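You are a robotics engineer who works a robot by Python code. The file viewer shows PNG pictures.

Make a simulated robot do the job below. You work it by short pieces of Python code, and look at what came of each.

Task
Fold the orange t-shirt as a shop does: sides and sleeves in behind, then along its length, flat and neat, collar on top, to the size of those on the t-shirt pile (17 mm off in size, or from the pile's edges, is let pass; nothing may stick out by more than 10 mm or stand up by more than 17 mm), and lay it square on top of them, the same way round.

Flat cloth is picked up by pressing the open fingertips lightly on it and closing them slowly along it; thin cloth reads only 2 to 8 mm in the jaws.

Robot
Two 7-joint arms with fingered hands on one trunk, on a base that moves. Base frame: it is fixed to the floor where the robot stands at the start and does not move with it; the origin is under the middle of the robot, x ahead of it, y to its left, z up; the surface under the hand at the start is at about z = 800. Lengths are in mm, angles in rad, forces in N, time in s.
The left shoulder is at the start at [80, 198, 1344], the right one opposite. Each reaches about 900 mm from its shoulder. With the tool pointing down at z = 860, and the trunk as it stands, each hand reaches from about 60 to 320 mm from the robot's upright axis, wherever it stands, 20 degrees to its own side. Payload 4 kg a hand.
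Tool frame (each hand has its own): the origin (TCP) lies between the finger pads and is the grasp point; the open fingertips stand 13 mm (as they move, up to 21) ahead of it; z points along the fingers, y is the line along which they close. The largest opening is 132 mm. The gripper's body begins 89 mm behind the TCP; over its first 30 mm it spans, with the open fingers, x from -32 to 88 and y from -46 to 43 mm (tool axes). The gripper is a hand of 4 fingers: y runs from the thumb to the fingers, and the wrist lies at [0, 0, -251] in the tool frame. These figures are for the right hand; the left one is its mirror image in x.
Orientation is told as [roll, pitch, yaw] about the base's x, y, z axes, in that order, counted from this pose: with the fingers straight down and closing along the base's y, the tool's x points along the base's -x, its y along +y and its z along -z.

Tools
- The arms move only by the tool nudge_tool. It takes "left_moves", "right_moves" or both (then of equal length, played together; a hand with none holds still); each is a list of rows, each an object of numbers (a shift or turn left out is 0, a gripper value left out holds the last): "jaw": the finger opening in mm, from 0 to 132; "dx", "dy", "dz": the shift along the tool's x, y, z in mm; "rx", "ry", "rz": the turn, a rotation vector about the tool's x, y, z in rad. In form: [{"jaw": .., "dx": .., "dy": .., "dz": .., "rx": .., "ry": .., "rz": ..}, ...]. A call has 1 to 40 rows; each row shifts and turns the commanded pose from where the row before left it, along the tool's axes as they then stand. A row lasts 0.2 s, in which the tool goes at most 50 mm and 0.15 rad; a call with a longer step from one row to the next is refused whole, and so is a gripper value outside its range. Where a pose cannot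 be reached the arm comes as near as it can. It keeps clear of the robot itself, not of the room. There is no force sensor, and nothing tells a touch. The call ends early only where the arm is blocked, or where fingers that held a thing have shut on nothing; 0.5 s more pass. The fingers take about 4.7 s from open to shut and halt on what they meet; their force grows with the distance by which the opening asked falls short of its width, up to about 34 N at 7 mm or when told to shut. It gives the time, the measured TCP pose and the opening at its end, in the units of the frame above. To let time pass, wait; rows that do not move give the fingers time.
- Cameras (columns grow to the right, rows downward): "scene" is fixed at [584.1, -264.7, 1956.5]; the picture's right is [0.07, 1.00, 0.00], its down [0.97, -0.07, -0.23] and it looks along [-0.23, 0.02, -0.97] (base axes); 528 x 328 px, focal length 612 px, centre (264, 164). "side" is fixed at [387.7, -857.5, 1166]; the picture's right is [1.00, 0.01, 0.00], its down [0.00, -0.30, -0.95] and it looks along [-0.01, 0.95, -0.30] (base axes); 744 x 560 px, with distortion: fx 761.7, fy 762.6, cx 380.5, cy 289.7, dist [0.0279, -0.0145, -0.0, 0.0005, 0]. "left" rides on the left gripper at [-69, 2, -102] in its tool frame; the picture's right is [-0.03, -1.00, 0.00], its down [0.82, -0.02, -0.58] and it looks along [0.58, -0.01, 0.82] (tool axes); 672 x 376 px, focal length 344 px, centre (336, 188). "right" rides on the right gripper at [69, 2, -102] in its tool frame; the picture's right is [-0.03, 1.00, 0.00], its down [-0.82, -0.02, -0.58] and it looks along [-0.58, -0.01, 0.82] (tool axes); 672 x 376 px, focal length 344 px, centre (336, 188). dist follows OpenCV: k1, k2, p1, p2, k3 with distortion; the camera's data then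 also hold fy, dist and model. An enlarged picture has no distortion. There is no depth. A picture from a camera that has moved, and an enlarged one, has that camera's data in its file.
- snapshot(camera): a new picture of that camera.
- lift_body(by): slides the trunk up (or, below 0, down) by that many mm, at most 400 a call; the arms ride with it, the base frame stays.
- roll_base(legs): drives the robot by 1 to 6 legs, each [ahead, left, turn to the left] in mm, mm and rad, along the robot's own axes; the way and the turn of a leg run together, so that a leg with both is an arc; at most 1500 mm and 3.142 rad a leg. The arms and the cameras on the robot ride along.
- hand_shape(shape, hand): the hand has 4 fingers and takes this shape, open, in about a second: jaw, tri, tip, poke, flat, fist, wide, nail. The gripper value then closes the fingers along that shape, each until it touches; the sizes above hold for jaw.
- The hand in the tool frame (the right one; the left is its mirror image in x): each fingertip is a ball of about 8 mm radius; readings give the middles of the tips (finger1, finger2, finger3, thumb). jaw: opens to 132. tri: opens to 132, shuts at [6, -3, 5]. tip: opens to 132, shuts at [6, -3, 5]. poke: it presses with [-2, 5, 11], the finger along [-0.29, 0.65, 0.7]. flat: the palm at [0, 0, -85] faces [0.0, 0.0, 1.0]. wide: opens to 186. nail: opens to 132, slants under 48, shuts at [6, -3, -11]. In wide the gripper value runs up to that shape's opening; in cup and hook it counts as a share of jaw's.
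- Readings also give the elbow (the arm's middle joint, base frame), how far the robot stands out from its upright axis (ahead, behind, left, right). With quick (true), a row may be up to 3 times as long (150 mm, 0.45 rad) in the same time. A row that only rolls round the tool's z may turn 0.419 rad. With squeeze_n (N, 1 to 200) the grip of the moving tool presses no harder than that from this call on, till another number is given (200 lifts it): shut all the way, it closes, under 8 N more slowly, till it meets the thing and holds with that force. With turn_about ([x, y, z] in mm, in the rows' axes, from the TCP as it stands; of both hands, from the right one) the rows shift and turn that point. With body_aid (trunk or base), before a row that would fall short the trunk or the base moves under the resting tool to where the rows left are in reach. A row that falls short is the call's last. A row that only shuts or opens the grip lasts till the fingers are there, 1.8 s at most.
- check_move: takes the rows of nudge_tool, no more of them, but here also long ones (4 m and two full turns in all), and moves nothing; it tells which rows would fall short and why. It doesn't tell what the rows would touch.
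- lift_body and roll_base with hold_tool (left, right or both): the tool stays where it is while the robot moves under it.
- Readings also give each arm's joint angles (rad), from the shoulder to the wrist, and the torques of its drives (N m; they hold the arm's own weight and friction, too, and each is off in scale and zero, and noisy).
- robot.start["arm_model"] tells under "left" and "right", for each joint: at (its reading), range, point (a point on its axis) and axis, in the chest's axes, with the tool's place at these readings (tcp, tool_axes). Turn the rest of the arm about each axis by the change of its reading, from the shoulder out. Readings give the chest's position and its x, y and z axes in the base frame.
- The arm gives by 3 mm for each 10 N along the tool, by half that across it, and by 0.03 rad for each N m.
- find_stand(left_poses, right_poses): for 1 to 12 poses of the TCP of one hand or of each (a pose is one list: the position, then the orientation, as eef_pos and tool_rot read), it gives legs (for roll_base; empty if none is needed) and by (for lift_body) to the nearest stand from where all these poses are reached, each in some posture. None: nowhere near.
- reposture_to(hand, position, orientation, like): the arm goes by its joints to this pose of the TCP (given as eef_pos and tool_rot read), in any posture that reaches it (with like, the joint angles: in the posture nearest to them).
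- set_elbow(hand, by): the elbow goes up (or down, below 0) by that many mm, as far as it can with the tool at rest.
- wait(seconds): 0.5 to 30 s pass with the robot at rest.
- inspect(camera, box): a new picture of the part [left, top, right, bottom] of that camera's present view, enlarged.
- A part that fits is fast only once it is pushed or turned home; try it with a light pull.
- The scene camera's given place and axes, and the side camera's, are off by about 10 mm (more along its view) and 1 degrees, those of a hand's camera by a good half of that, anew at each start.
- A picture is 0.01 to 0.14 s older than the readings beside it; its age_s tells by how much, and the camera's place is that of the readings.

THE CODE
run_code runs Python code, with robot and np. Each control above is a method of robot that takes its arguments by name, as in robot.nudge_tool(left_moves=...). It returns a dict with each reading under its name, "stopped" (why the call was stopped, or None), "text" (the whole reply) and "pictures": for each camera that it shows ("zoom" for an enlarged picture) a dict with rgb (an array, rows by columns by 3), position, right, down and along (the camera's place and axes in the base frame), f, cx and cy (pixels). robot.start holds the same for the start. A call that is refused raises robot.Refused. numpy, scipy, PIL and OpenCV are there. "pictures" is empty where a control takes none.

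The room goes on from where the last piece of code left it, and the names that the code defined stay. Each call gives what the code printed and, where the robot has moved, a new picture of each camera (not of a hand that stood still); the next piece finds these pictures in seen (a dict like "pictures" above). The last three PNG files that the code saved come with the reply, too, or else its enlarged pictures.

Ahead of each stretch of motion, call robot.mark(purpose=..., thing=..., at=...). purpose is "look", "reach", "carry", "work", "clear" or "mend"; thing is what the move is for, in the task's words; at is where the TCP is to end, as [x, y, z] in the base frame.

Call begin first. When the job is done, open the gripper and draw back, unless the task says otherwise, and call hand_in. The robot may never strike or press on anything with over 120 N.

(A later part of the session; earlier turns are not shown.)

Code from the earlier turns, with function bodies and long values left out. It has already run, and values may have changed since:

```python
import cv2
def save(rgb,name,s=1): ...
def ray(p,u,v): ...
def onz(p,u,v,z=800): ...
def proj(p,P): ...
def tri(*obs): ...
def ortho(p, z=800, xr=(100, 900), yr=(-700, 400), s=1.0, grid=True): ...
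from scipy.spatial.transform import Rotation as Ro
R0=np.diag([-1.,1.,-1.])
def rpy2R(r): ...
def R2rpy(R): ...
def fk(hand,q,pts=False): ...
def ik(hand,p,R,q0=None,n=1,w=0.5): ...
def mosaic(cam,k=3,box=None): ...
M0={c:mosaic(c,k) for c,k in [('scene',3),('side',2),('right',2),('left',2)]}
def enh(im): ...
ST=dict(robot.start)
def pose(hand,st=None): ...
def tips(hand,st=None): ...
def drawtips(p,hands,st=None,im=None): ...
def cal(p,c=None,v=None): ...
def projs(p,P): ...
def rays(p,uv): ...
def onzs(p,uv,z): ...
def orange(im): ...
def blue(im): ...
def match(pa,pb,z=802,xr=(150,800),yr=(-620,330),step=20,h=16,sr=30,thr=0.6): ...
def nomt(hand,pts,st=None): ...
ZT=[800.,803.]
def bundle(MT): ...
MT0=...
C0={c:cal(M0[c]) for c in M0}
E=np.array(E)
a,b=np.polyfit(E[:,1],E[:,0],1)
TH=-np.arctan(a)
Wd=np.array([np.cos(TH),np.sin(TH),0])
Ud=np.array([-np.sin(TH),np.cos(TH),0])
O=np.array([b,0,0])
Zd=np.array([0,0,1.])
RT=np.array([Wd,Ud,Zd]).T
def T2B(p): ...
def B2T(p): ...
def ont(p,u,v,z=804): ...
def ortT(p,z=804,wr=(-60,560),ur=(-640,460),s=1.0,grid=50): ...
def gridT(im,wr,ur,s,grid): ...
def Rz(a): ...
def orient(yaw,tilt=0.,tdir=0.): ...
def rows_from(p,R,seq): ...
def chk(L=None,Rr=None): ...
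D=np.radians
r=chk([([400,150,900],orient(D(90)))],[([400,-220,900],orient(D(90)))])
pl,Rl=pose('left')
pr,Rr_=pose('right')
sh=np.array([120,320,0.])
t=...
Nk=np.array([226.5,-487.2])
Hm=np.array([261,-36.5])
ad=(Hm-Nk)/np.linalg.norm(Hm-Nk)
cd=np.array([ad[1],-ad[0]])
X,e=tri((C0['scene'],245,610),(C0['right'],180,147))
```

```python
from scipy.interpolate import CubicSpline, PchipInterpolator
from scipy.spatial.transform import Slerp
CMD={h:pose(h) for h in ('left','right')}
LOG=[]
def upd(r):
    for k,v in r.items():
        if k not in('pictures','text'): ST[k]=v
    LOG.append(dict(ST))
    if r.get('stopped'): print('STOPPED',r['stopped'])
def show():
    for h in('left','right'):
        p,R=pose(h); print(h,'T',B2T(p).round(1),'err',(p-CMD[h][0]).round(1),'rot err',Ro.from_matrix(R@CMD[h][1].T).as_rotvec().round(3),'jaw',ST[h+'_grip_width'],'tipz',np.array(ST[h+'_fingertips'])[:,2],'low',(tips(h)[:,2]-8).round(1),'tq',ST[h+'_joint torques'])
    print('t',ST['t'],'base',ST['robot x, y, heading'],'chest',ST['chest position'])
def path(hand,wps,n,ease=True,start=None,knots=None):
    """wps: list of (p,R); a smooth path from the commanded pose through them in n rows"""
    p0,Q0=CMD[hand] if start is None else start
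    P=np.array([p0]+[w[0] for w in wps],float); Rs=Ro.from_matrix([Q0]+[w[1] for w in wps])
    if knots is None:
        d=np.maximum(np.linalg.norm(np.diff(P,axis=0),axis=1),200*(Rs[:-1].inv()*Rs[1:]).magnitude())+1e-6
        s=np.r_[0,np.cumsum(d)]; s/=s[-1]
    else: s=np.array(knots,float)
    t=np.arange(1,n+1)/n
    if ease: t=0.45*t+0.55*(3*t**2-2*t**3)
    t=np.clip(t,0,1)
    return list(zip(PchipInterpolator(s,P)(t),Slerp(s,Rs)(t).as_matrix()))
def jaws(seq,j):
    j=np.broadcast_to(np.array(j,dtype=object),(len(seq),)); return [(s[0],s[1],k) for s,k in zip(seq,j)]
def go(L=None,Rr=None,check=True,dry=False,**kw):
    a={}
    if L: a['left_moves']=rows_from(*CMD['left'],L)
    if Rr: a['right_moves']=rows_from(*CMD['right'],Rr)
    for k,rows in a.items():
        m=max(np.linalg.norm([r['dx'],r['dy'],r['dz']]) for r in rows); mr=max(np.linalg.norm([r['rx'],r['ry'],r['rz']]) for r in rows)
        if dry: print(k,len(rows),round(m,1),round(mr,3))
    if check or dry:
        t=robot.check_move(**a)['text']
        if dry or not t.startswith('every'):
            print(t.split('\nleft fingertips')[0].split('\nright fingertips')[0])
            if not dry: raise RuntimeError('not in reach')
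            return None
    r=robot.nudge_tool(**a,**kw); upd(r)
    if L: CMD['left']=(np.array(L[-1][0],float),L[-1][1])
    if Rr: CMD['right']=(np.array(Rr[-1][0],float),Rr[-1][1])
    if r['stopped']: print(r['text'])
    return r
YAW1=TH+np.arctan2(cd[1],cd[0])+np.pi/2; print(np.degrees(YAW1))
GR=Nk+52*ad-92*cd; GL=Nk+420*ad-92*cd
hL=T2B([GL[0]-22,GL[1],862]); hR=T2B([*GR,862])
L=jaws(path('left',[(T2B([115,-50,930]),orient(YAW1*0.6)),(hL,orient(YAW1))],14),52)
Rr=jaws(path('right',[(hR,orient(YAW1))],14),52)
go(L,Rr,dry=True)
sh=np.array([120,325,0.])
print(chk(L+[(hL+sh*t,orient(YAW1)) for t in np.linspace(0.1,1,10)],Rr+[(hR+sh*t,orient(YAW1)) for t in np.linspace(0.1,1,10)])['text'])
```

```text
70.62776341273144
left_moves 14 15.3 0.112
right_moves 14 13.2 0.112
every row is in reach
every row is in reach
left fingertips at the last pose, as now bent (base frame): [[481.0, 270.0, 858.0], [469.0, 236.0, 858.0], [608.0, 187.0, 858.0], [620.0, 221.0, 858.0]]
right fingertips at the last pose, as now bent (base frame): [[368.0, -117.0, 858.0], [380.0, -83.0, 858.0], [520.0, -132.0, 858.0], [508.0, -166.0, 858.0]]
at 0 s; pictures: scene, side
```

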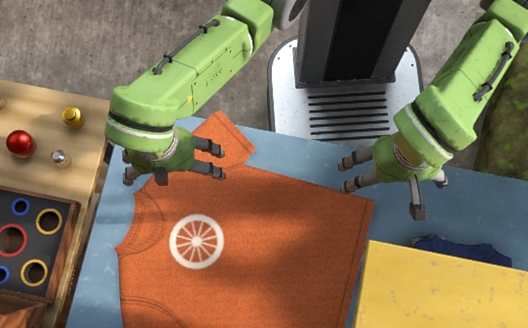

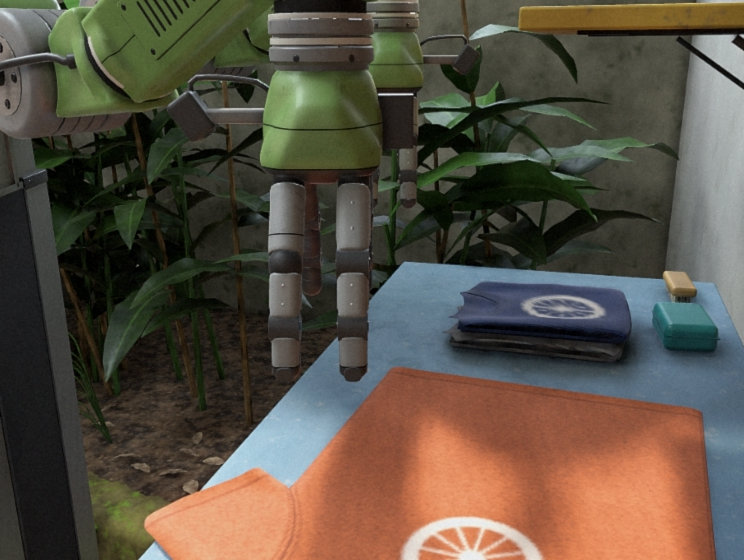

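```python
robot.mark(purpose='reach',thing='orange t-shirt',at=hR.round(0).tolist())
r=go(L,Rr); show(); print(r['text'])
```

```text
left T [143.6 -60.5 862.4] err [-0.9  1.2  0.4] rot err [-0.003 -0.001 -0.001] jaw 51.1 tipz [5.5 5.3 4.6 5.1] low [848.8 849.1 849.9 849.3] tq [-0.09, 13.05, 13.08, 6.16, 0.0, -0.04, -0.01]
right T [ 137.6 -427.4  862.8] err [-0.9  1.2  0.8] rot err [ 0.003  0.001 -0.003] jaw 51.1 tipz [5.1 5.3 4.5 5.4] low [849.7 849.6 850.3 849.3] tq [-0.27, 6.34, 12.31, 5.44, -0.09, 0.07, 0.23]
t 4.5 base [0.9, 1.1, -0.0] chest [1.9, -1.6, 1341.0]
t: 4.5
left_eef_pos: [425.1, -95.6, 862.4]
left_tool_rot: [-0.002, 0.002, 1.232]
left_grip_width: 51.1
left_shape: jaw
left_fingertips: [[-17.5, 33.3, 5.5], [18.8, 32.6, 5.3], [17.8, -32.3, 4.6], [-17.6, -33.7, 5.1]]
left_joint angles: [-0.703, 0.014, 0.756, 1.038, 2.321, 2.269, -0.456]
left_joint torques: [-0.09, 13.05, 13.08, 6.16, 0.0, -0.04, -0.01]
left_elbow: [191.0, 104.0, 1078.0]
right_eef_pos: [324.3, -448.4, 862.8]
right_tool_rot: [0.002, -0.003, 1.23]
right_grip_width: 51.1
right_shape: jaw
right_fingertips: [[18.1, 33.0, 5.1], [-18.3, 33.1, 5.3], [-17.5, -33.5, 4.5], [17.3, -35.0, 5.4]]
right_joint angles: [0.801, -0.578, 1.264, 1.073, 2.368, 2.197, -1.234]
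right_joint torques: [-0.27, 6.34, 12.31, 5.44, -0.09, 0.07, 0.23]
right_elbow: [110.0, -228.0, 1093.0]
left joints allow a turn about the tool's z of: [2.618, -3.491]
right joints allow a turn about the tool's z of: [4.538, -1.745]
trunk travel left (down, up): [-753.0, 87.0]
robot x, y, heading: [0.9, 1.1, -0.0]
stands out: [500.0, 280.0, 290.0, 540.0]
chest position: [1.9, -1.6, 1341.0]
chest axes: [[1.0, 0.0, -0.0014], [0.0, 1.0, 0.0012], [0.0014, -0.0012, 1.0]]
at 4 s; pictures: scene, right, left, side
```

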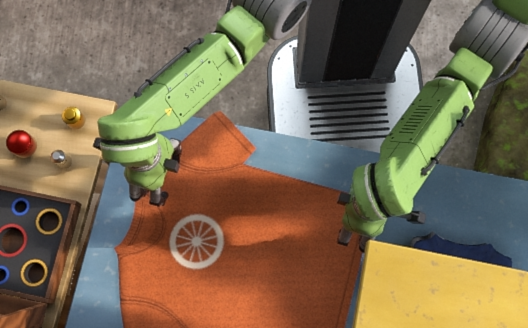

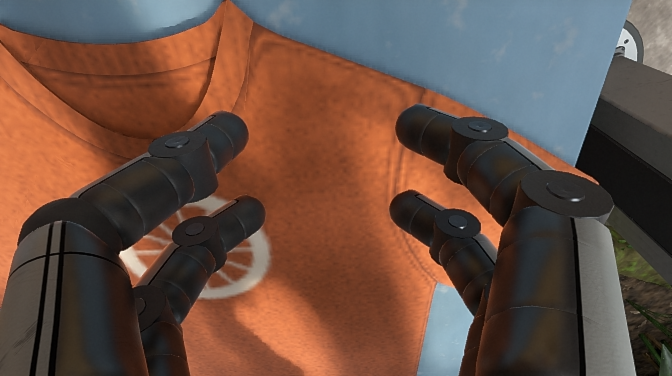

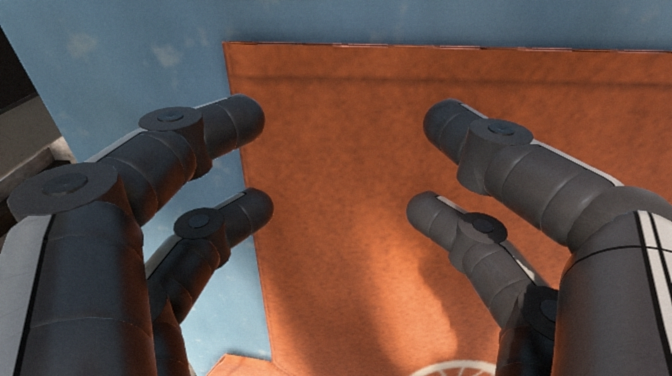

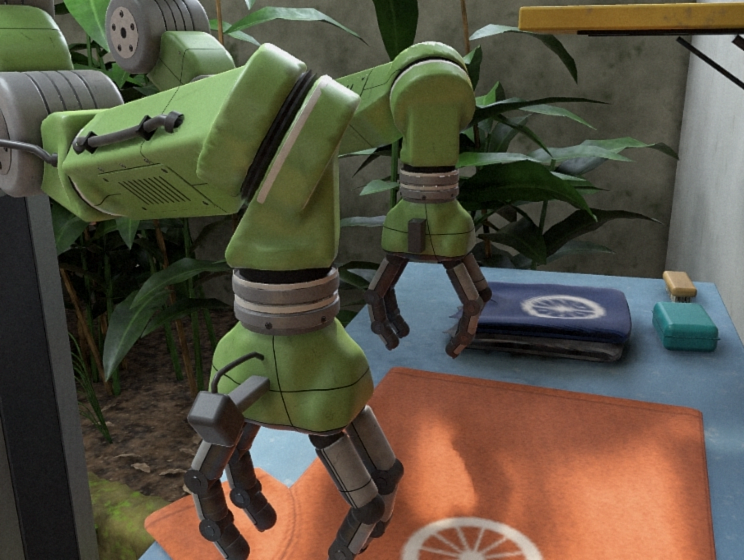

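```python
M1={c:mosaic(c,2) for c in ['left','right']}
MT1=[(M1[a],M0[b],match(M1[a],M0[b],z=ZT[1],sr=10,step=14)) for a,b in [('left','scene'),('left','left'),('left','side'),('right','scene'),('right','right'),('right','side')]]
print([len(m[2]) for m in MT1]); bundle(MT0+MT1)
C0={c:cal(M0[c]) for c in M0}
for n,c,u,v in [('neck near','right',395,106),('neck far','right',377,319),('neck near','scene',398,580),('neck far','scene',340,746),('hem near','scene',1126,601),('hem near','left',654,70),('hem far','side',1401,816)]:
    print(n,ont(C0[c],u,v,ZT[1]-1))
print(ont(cal(M1['left']),446,84,ZT[1]-1),ont(cal(M1['right']),454,0,ZT[1]-1))
robot.mark(purpose='reach',thing='orange t-shirt',at=hR.round(0).tolist())
r=robot.roll_base(legs=[[-120,-325,0]],hold_tool='both'); upd(r); show(); print(r['text'])
```

```text
[74, 22, 68, 73, 70, 64]
scene [0.  1.1 4.4] [ 0.58 -0.55 -0.36]
side [-4.7  4.5 -2.8] [-0.31  0.11  0.41]
left [-2.   1.9  4.2] [0.39 0.06 0.09]
right [ 3.7 -1.4 -3. ] [-0.07  0.36  0.47]
z [799.5 803.2] median res 0.1
right [[-1.0, -3.0], [-3.0, -5.0], [-1.0, -1.0], [-0.0, -4.0]]
left [[4.0, 1.0], [3.0, -3.0], [3.0, 2.0], [2.0, -2.0]]
scene [[1.0, 1.0], [1.0, -0.0], [4.0, -0.0], [1.0, -2.0], [0.0, 2.0], [-1.0, 0.0], [-0.0, 1.0]]
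side [[-1.0, -6.0], [-4.0, -5.0], [1.0, -2.0], [0.0, -1.0]]
neck near [ 173.5 -483.4  802.2]
neck far [ 280.7 -491.4  802.2]
neck near [ 172.9 -483.1  802.2]
neck far [ 282.5 -492.2  802.2]
hem near [ 93.8 -26.2 802.2]
hem near [ 94.6 -25.8 802.2]
hem far [427.2 -43.2 802.2]
[ 93.7 -25.6 802.2] [ 173.5 -484.   802.2]
left T [144.1 -60.7 862.8] err [-0.5  0.9  0.8] rot err [-0.003 -0.001 -0.004] jaw 51.1 tipz [5.5 5.3 4.6 5.1] low [849.2 849.5 850.3 849.7] tq [0.01, 13.83, 12.82, 6.09, 0.12, -0.15, -0.01]
right T [ 137.5 -427.9  862.8] err [-1.1  0.7  0.8] rot err [ 0.003  0.001 -0.006] jaw 51.1 tipz [5.1 5.3 4.5 5.4] low [849.7 849.6 850.3 849.3] tq [-0.15, 6.68, 12.17, 5.82, -0.07, 0.04, 0.23]
t 12.1 base [-121.5, -327.6, -0.005] chest [-117.3, -324.6, 1341.0]
t: 12.1
left_eef_pos: [425.5, -95.9, 862.8]
left_tool_rot: [-0.002, 0.002, 1.229]
left_grip_width: 51.1
left_shape: jaw
left_fingertips: [[-17.5, 33.3, 5.5], [18.8, 32.6, 5.3], [17.8, -32.3, 4.6], [-17.6, -33.7, 5.1]]
left_joint angles: [0.072, 0.042, 0.813, 0.916, 2.363, 2.206, -1.19]
left_joint torques: [0.01, 13.83, 12.82, 6.09, 0.12, -0.15, -0.01]
left_elbow: [117.0, -117.0, 1090.0]
right_eef_pos: [324.1, -448.9, 862.8]
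right_tool_rot: [0.002, -0.002, 1.227]
right_grip_width: 51.1
right_shape: jaw
right_fingertips: [[18.1, 33.0, 5.1], [-18.3, 33.1, 5.3], [-17.5, -33.5, 4.5], [17.3, -35.0, 5.4]]
right_joint angles: [-0.201, -0.405, 1.063, 1.159, 2.313, 2.286, -0.29]
right_joint torques: [-0.15, 6.68, 12.17, 5.82, -0.07, 0.04, 0.23]
right_elbow: [23.0, -510.0, 1076.0]
trunk travel left (down, up): [-751.0, 89.0]
robot x, y, heading: [-121.5, -327.6, -0.005]
stands out: [620.0, 280.0, 320.0, 280.0]
chest position: [-117.3, -324.6, 1341.0]
chest axes: [[1.0, -0.0028, -0.0021], [0.0028, 1.0, -0.0001], [0.0021, 0.0001, 1.0]]
at 12 s; pictures: scene, side, 169_zoom.png, 170_zoom.png, 171_zoom.png
```

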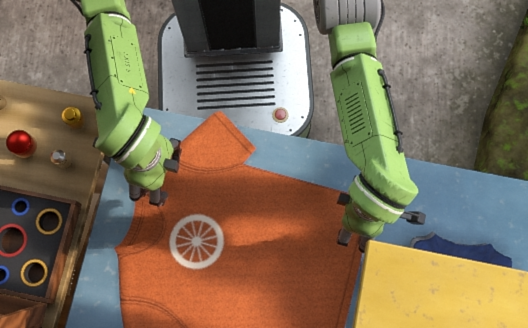

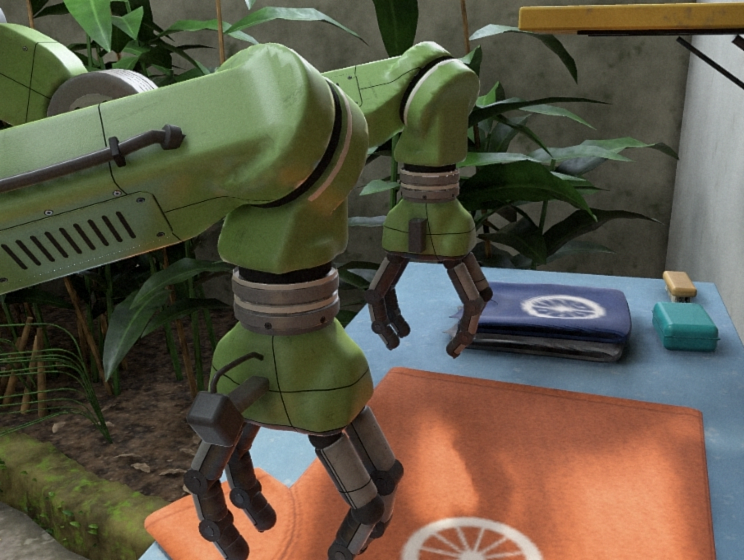

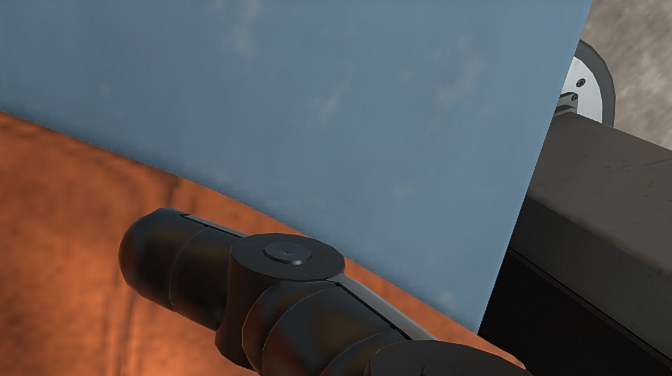

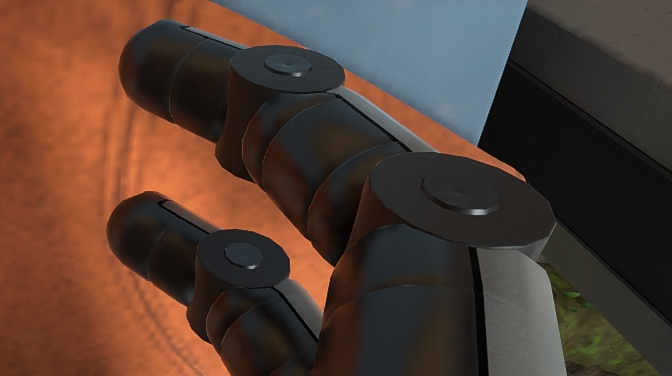

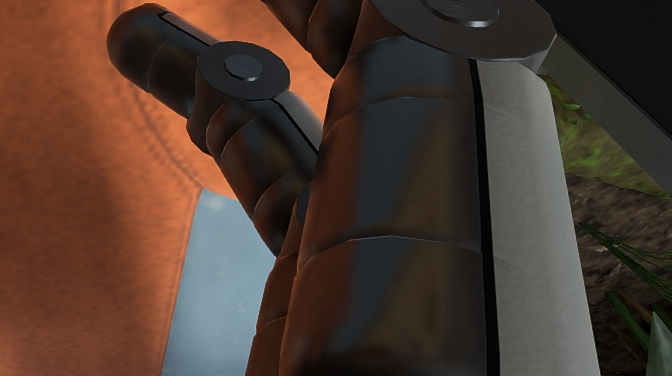

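```python
CMD={h:pose(h) for h in ('left','right')}
gL=T2B([*GL,815.5]); gR=T2B([*GR,815.5])
robot.mark(purpose='reach',thing='orange t-shirt',at=gR.round(0).tolist())
L=path('left',[(T2B([GL[0]-3,GL[1],828]),orient(YAW1)),(gL,orient(YAW1))],6,knots=[0,.6,1])
Rr=path('right',[(T2B([*GR,828]),orient(YAW1)),(gR,orient(YAW1))],6,knots=[0,.6,1])
r=go(L,Rr); show()
```

```text
left T [167.2 -61.4 816.4] err [ 0.3 -0.1  0.9] rot err [-0.003 -0.001 -0.004] jaw 51.8 tipz [4.4 4.1 5.3 5.1] low [803.9 804.3 803.2 803.3] tq [-0.14, 13.77, 11.77, 5.44, -0.03, -0.17, 0.04]
right T [ 139.2 -428.6  816. ] err [ 0.4 -0.4  0.5] rot err [0.004 0.001 0.003] jaw 51.5 tipz [5.1 5.4 4.5 5.4] low [802.9 802.7 803.5 802.5] tq [0.08, 6.44, 10.41, 4.72, -0.33, -0.1, 0.21]
t 14.7 base [-121.5, -327.6, -0.005] chest [-117.9, -324.4, 1341.0]
at 15 s; pictures: scene, right, left, side
```

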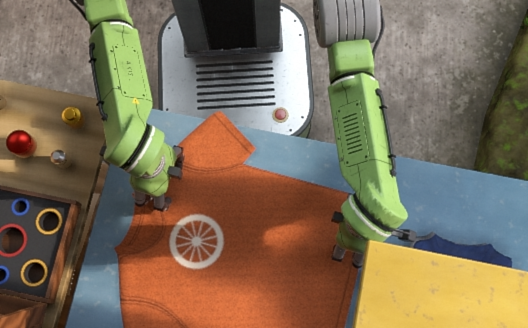

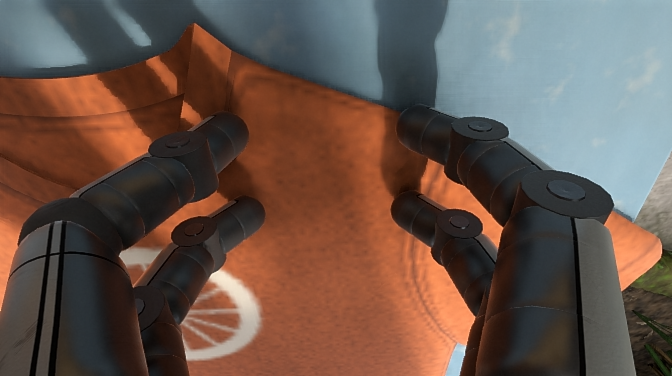

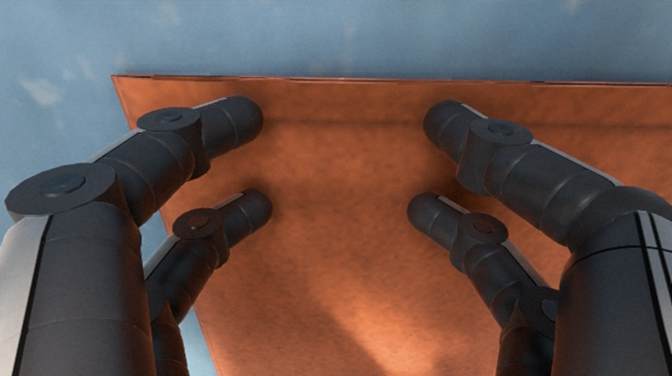

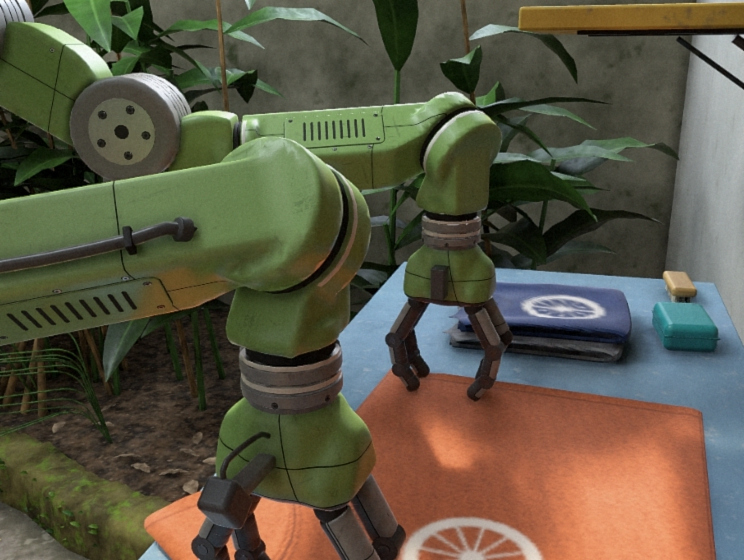

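```python
robot.mark(purpose='work',thing='orange t-shirt',at=(gR-[0,0,1.5]).round(0).tolist())
js=[52,47,42,37,32,27,22,17,12,0,0,0,0]
L=[(gL-[0,0,2.2],orient(YAW1),j) for j in js]; Rr=[(gR-[0,0,1.5],orient(YAW1),j) for j in js]
r=go(L,Rr); show(); print(ST['left_fingertips'],ST['right_fingertips'])
```

```text
left T [167.  -61.4 814. ] err [ 0.1 -0.   0.7] rot err [-0.003 -0.001 -0.004] jaw 13.7 tipz [0.6 1.3 2.4 1.8] low [805.4 804.7 803.7 804.2] tq [0.04, 13.69, 11.67, 5.8, 0.03, -0.16, 0.03]
right T [ 139.3 -429.3  813.8] err [ 0.3 -1.1 -0.2] rot err [0.004 0.001 0.003] jaw 9.4 tipz [1.4 2.7 3.  3.7] low [804.3 803.2 802.9 802. ] tq [-0.2, 6.49, 10.79, 5.05, -0.11, 0.07, 0.23]
t 20.0 base [-121.5, -327.6, -0.005] chest [-117.6, -324.6, 1341.0]
[[-17.7, 7.1, 0.6], [18.0, 7.4, 1.3], [18.1, -7.7, 2.4], [-18.2, -9.0, 1.8]] [[17.6, 1.4, 1.4], [-17.7, 7.0, 2.7], [-17.8, -7.4, 3.0], [18.7, -7.0, 3.7]]
at 20 s; pictures: scene, right, left, side
```

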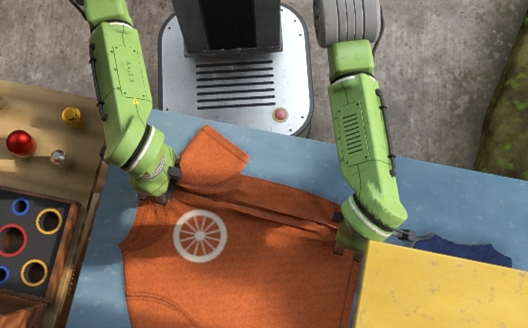

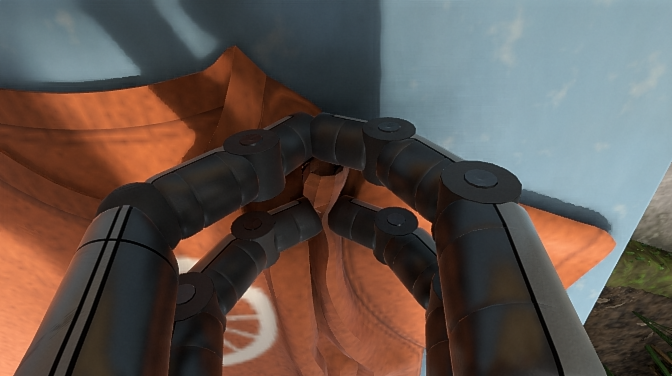

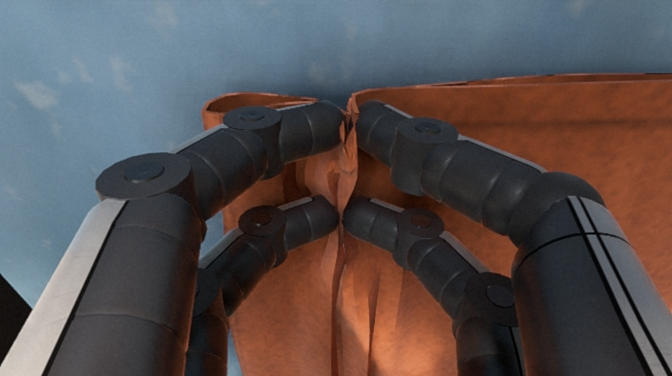

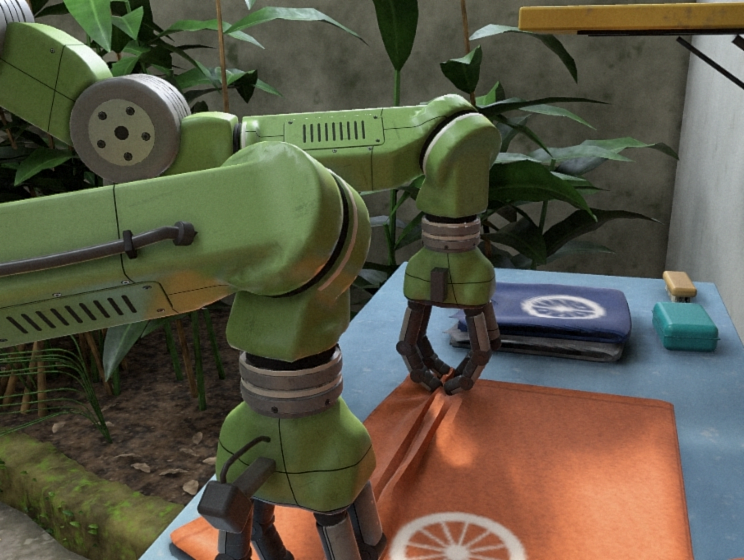

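```python
a=robot.inspect(camera='left',box=[190,60,460,260]); b=robot.inspect(camera='right',box=[200,60,470,300]); c=robot.inspect(camera='side',box=[330,340,530,520])
```

```text
at 20 s; pictures: 180_zoom.png, 181_zoom.png, 182_zoom.png
```

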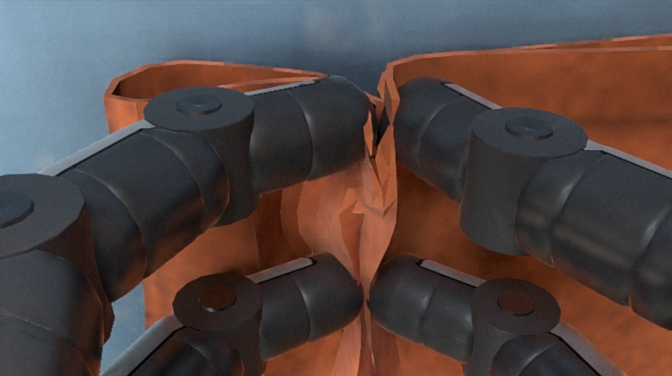

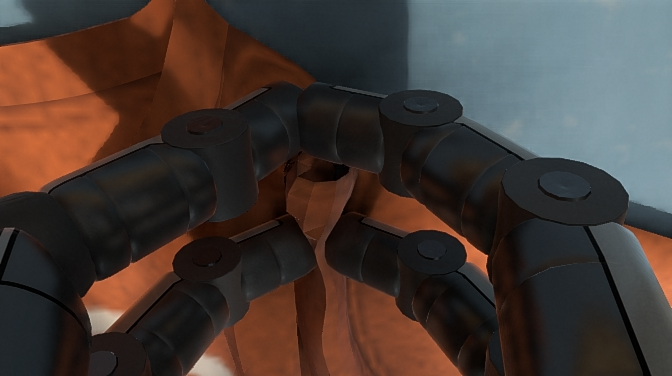

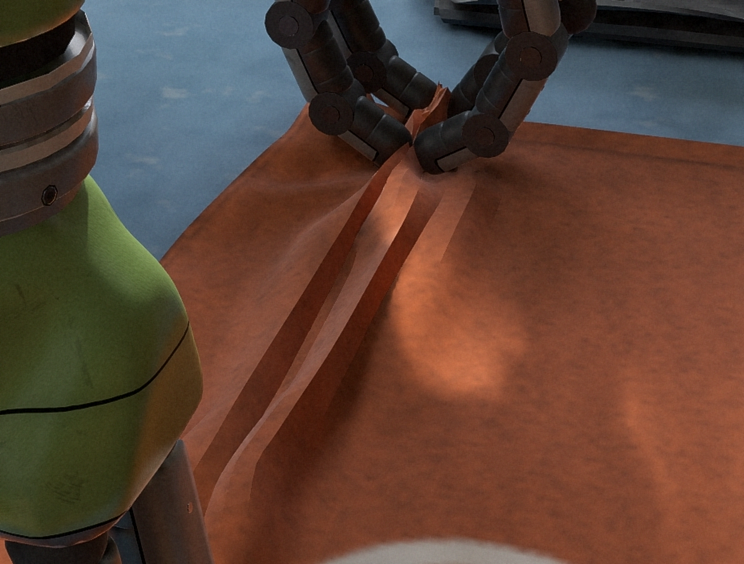

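```python
def pair(mid,head,half,tilt=0.,zoff=0.):
    """both hands on a line: mid (base), head = heading across the line"""
    e=np.array([-np.sin(head),np.cos(head),0]); Q=orient(head+np.pi/2,tilt,head)
    return (np.array(mid)+half*e,Q),(np.array(mid)-half*e,Q)
def pairpath(keys,n,knots=None,ease=True):
    K=np.array(keys,float)
    if knots is None:
        d=np.linalg.norm(np.diff(K[:,:3],axis=0),axis=1)+200*np.abs(np.diff(K[:,3]))+100*np.abs(np.diff(K[:,5]))+1e-6; s=np.r_[0,np.cumsum(d)]; s/=s[-1]
    else: s=np.array(knots,float)
    t=np.arange(1,n+1)/n
    if ease: t=np.clip(0.35*t+0.65*(3*t**2-2*t**3),0,1)
    V=PchipInterpolator(s,K)(t); PP=[pair(v[:3],v[3],v[4],v[5]) for v in V]
    return [p[0] for p in PP],[p[1] for p in PP]
m0=(CMD['left'][0]+CMD['right'][0])/2; h0=YAW1-np.pi/2; print(m0,np.linalg.norm(CMD['left'][0]-CMD['right'][0])/2)
K0=[*m0,h0,184,0]; K1=[m0[0]-6,m0[1],845,h0+0.01,184.5,D(5)]; K2=[m0[0]-35,m0[1]-8,960,h0+0.09,185,D(12)]
L,Rr=pairpath([K0,K1,K2],10)
robot.mark(purpose='work',thing='orange t-shirt',at=Rr[-1][0].round(0).tolist())
r=go(L,Rr); show()
```

```text
[ 386.22583666 -276.05807684  813.65      ] 184.0003328801337
STOPPED stopped in row 10 (right hand): the held thing left the tool; the commanded pose is now the measured one
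t: 22.4
left_eef_pos: [396.7, -104.9, 959.8]
left_tool_rot: [-0.213, 0.0, 1.318]
left_grip_width: 13.3
left_shape: jaw
left_fingertips: [[-17.7, 7.1, 0.6], [18.0, 7.4, 1.3], [18.1, -7.7, 2.4], [-19.3, -9.3, 2.0]]
left_joint angles: [0.096, -0.278, 1.089, 1.265, 2.313, 2.391, -1.22]
left_joint torques: [-0.03, 9.91, 12.96, 6.65, 0.05, -0.16, 0.0]
left_elbow: [60.0, -118.0, 1090.0]
right_eef_pos: [306.2, -464.5, 959.3]
right_tool_rot: [-0.211, -0.002, 1.318]
right_grip_width: 0.0
right_shape: jaw
right_fingertips: [[18.2, 4.7, 7.3], [-18.2, 11.7, 5.4], [-17.7, -13.3, 4.6], [17.9, -7.6, 5.9]]
right_joint angles: [-0.239, -0.702, 1.302, 1.459, 2.143, 2.381, -0.447]
right_joint torques: [-0.6, 4.94, 11.96, 5.26, -0.26, -0.06, 0.22]
right_elbow: [-25.0, -519.0, 1095.0]
left joints allow a turn about the tool's z of: [1.92, -4.538]
right joints allow a turn about the tool's z of: [3.84, -2.618]
trunk travel left (down, up): [-751.0, 89.0]
robot x, y, heading: [-121.5, -327.6, -0.005]
stands out: [570.0, 280.0, 320.0, 290.0]
chest position: [-118.2, -324.6, 1341.0]
chest axes: [[1.0, -0.0029, -0.0014], [0.0029, 1.0, -0.0001], [0.0014, 0.0001, 1.0]]
stopped in row 10 (right hand): the held thing left the tool; the commanded pose is now the measured one
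left T [118.6 -76.8 959.8] err [ 0.  -0.2 -0.2] rot err [-0.001 -0.003 -0.005] jaw 13.3 tipz [0.6 1.3 2.4 2. ] low [949.7 949.  951.1 951.8] tq [-0.03, 9.91, 12.96, 6.65, 0.05, -0.16, 0.0]
right T [ 124.2 -447.6  959.3] err [ 0.4 -1.1 -0.7] rot err [ 0.002 -0.002 -0.005] jaw 0.0 tipz [7.3 5.4 4.6 5.9] low [943.1 943.6 949.6 947.1] tq [-0.6, 4.94, 11.96, 5.26, -0.26, -0.06, 0.22]
t 22.4 base [-121.5, -327.6, -0.005] chest [-118.2, -324.6, 1341.0]
at 22 s; pictures: scene, right, left, side
```

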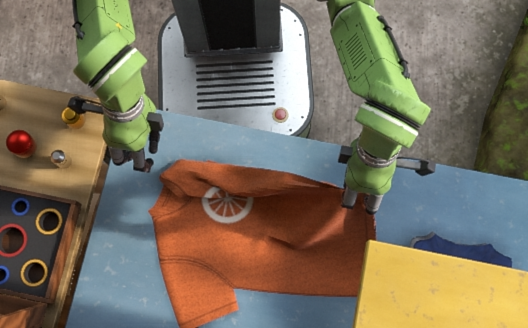

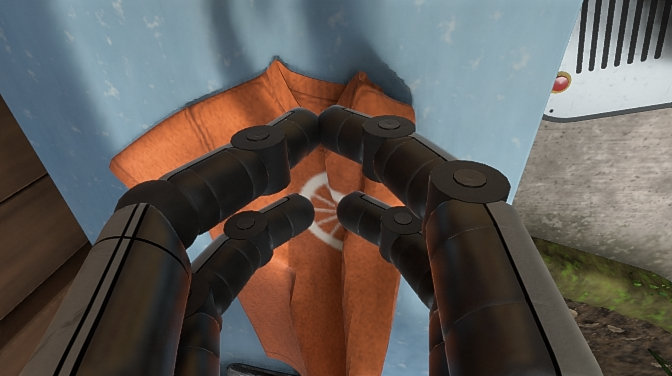

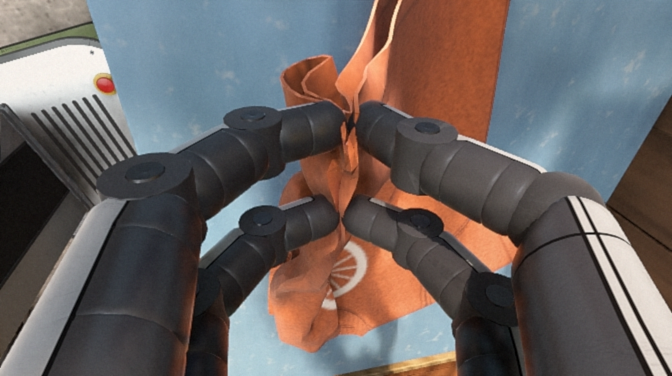

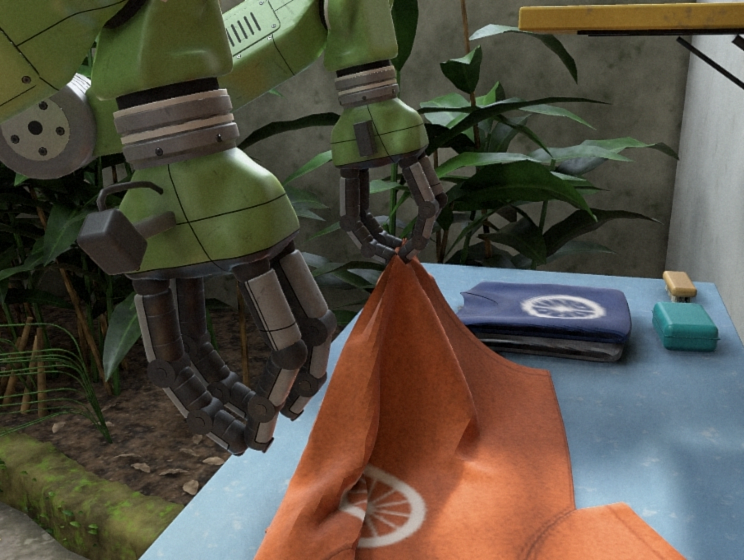

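```python
CMD={h:pose(h) for h in ('left','right')}
M2={c:mosaic(c,k) for c,k in [('scene',3),('side',2),('right',2),('left',2)]}
save(M2['scene']['rgb'][350:984,300:1300],'a.png',1.4); save(M2['side']['rgb'][400:,400:],'b.png',1.2); save(np.vstack([M2['right']['rgb'],M2['left']['rgb']]),'c.png')
```

```text
at 23 s; pictures: a.png, b.png, c.png
```

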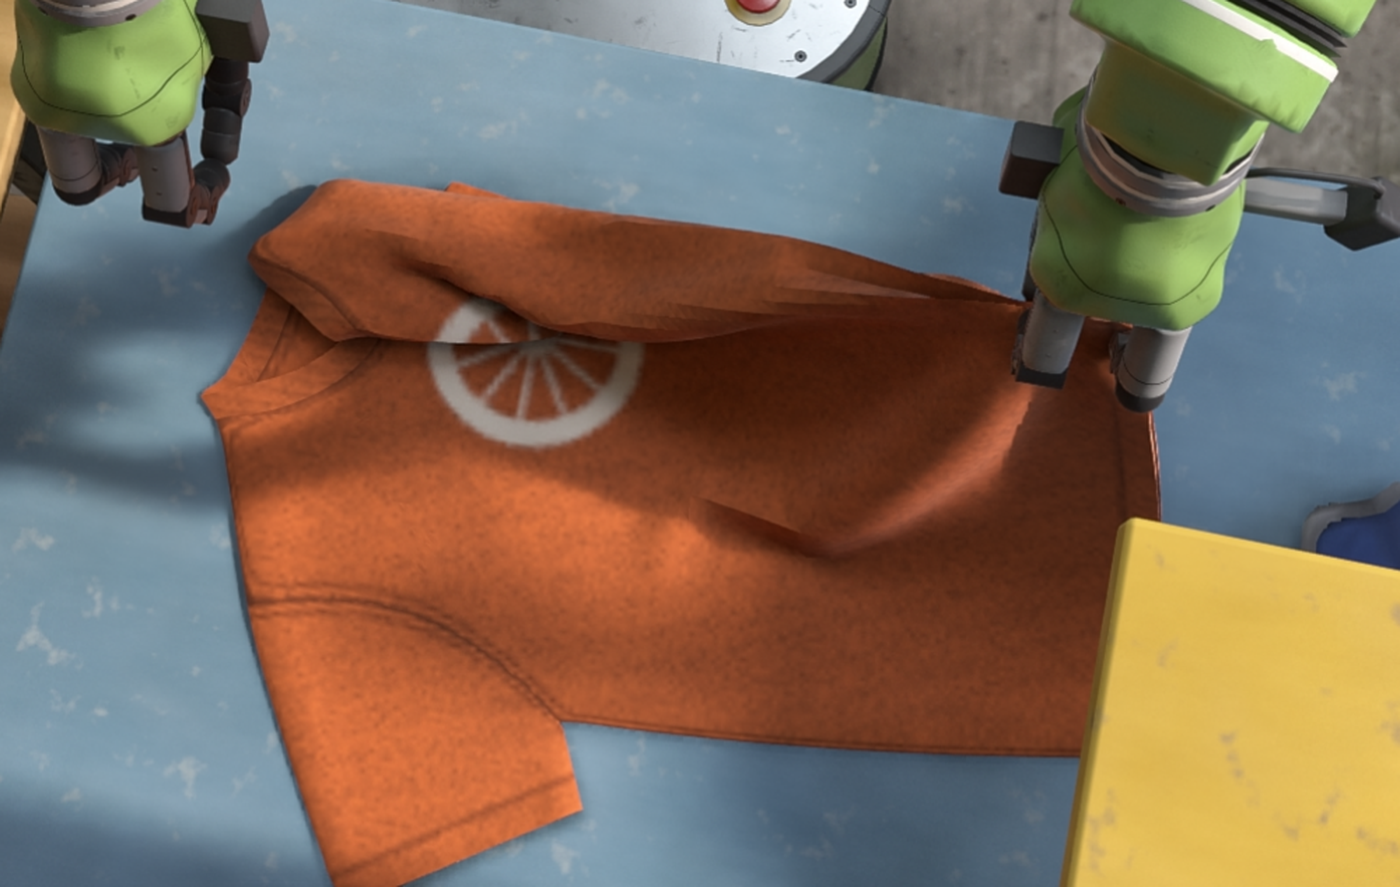

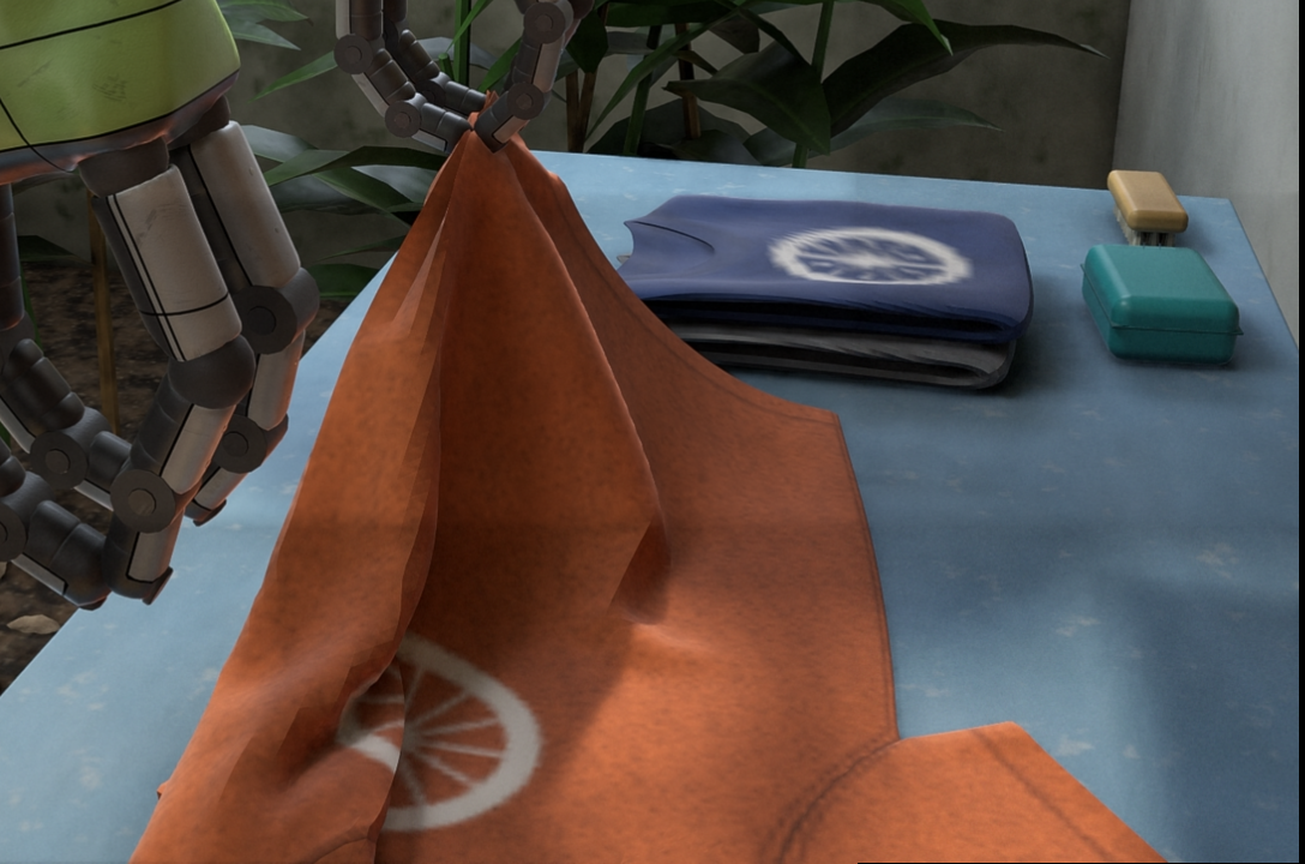

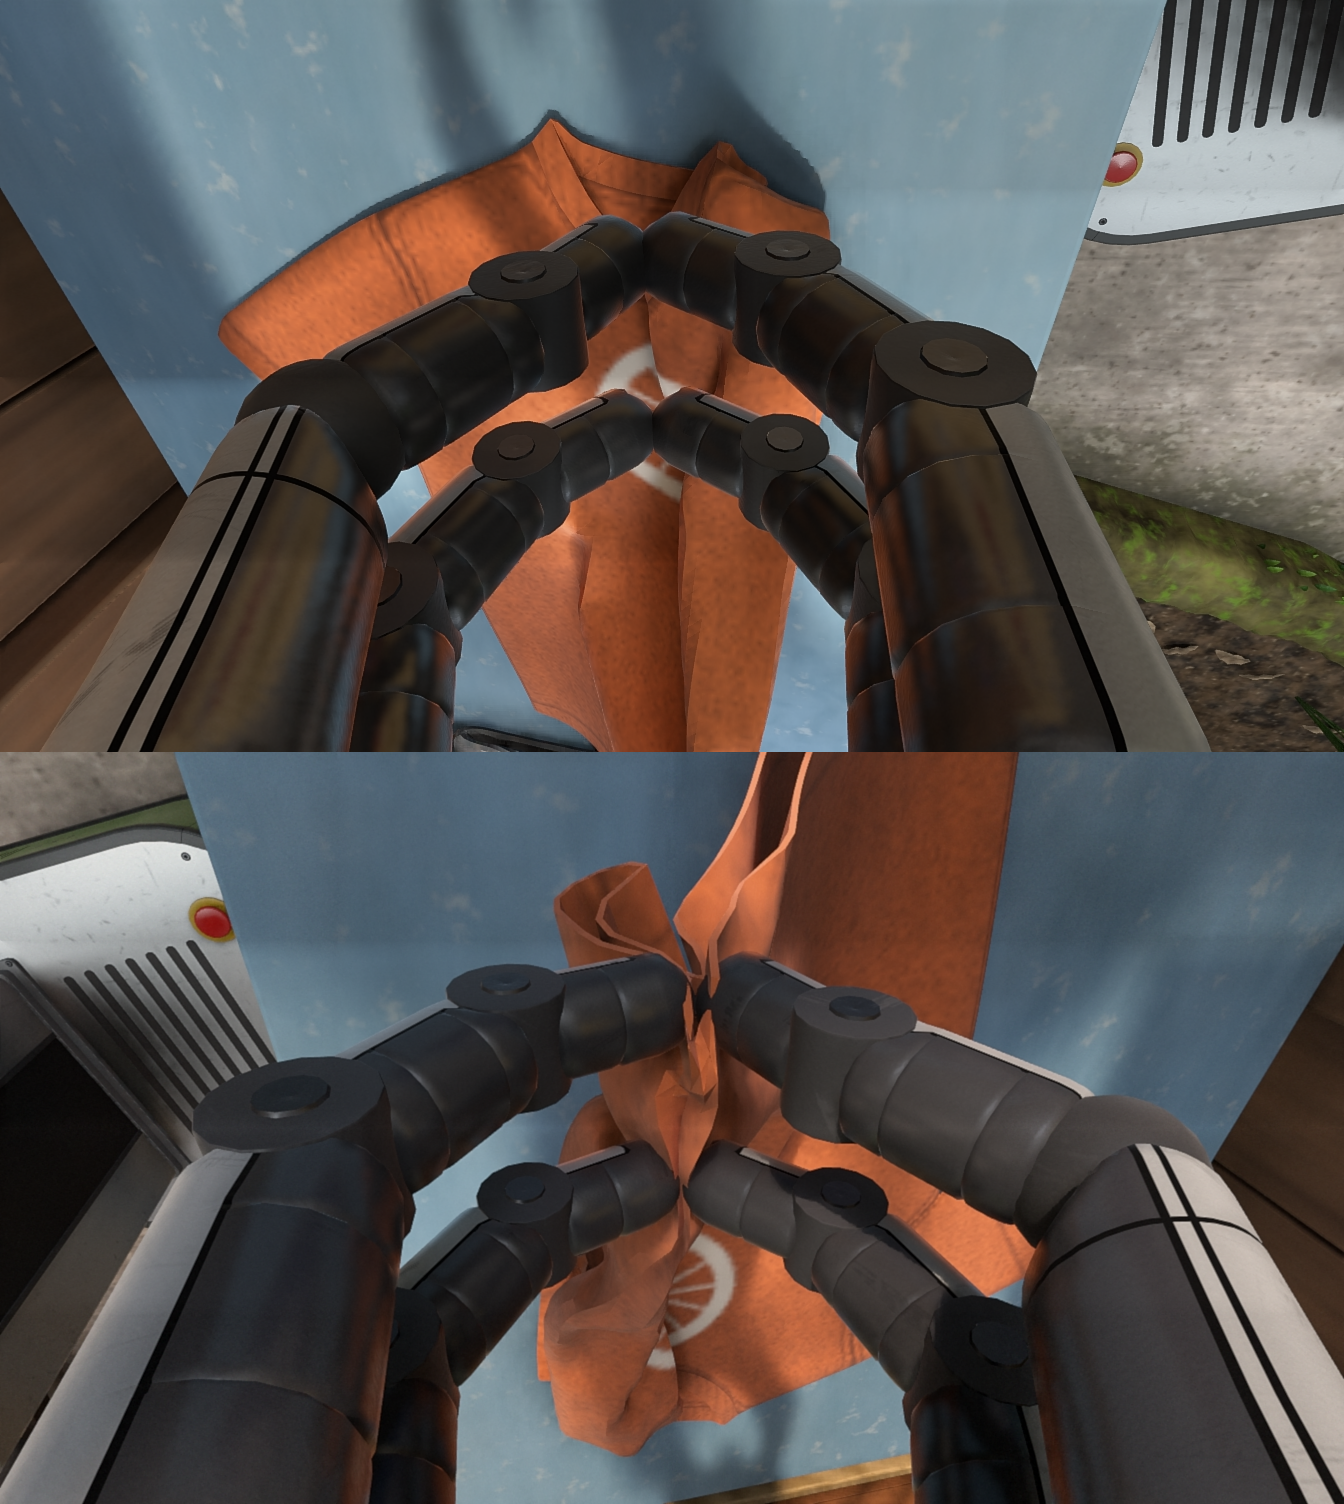

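```python
C2={c:cal(M2[c]) for c in M2}
def sa(u,v): return (C2['scene'],300+u/1.4,350+v/1.4)
for n,o in [('neck A',(sa(252,256),(C2['right'],722,143))),('neck B',(sa(201,397),(C2['right'],552,119))),('corner',(sa(328,183),(C2['right'],826,212))),('sleeve bit',(sa(452,182),(C2['side'],400+160/1.2,400+793/1.2)))]:
    X,e=tri(*o); print(n,B2T(X).round(1),np.round(e,1))
save(ortT(C2['scene'],z=820,wr=(0,300),ur=(-520,-150),s=3,grid=25),'a.png')
a=robot.inspect(camera='left',box=[250,230,400,370]); save(a['pictures']['zoom']['rgb'],'b.png',1.5)
a=robot.inspect(camera='right',box=[300,40,450,140]); save(a['pictures']['zoom']['rgb'],'c.png',1.5)
r=robot.wait(seconds=0.5) if False else None
```

```text
neck A [ 133.1 -439.8  801.2] [0.9 0.9]
neck B [ 200.4 -446.5  800.2] [0. 0.]
corner [  92.1 -414.1  798.2] [1. 1.]
sleeve bit [  81.7 -356.1  807.2] [0.5 0.5]
at 23 s; pictures: a.png, b.png, c.png
```

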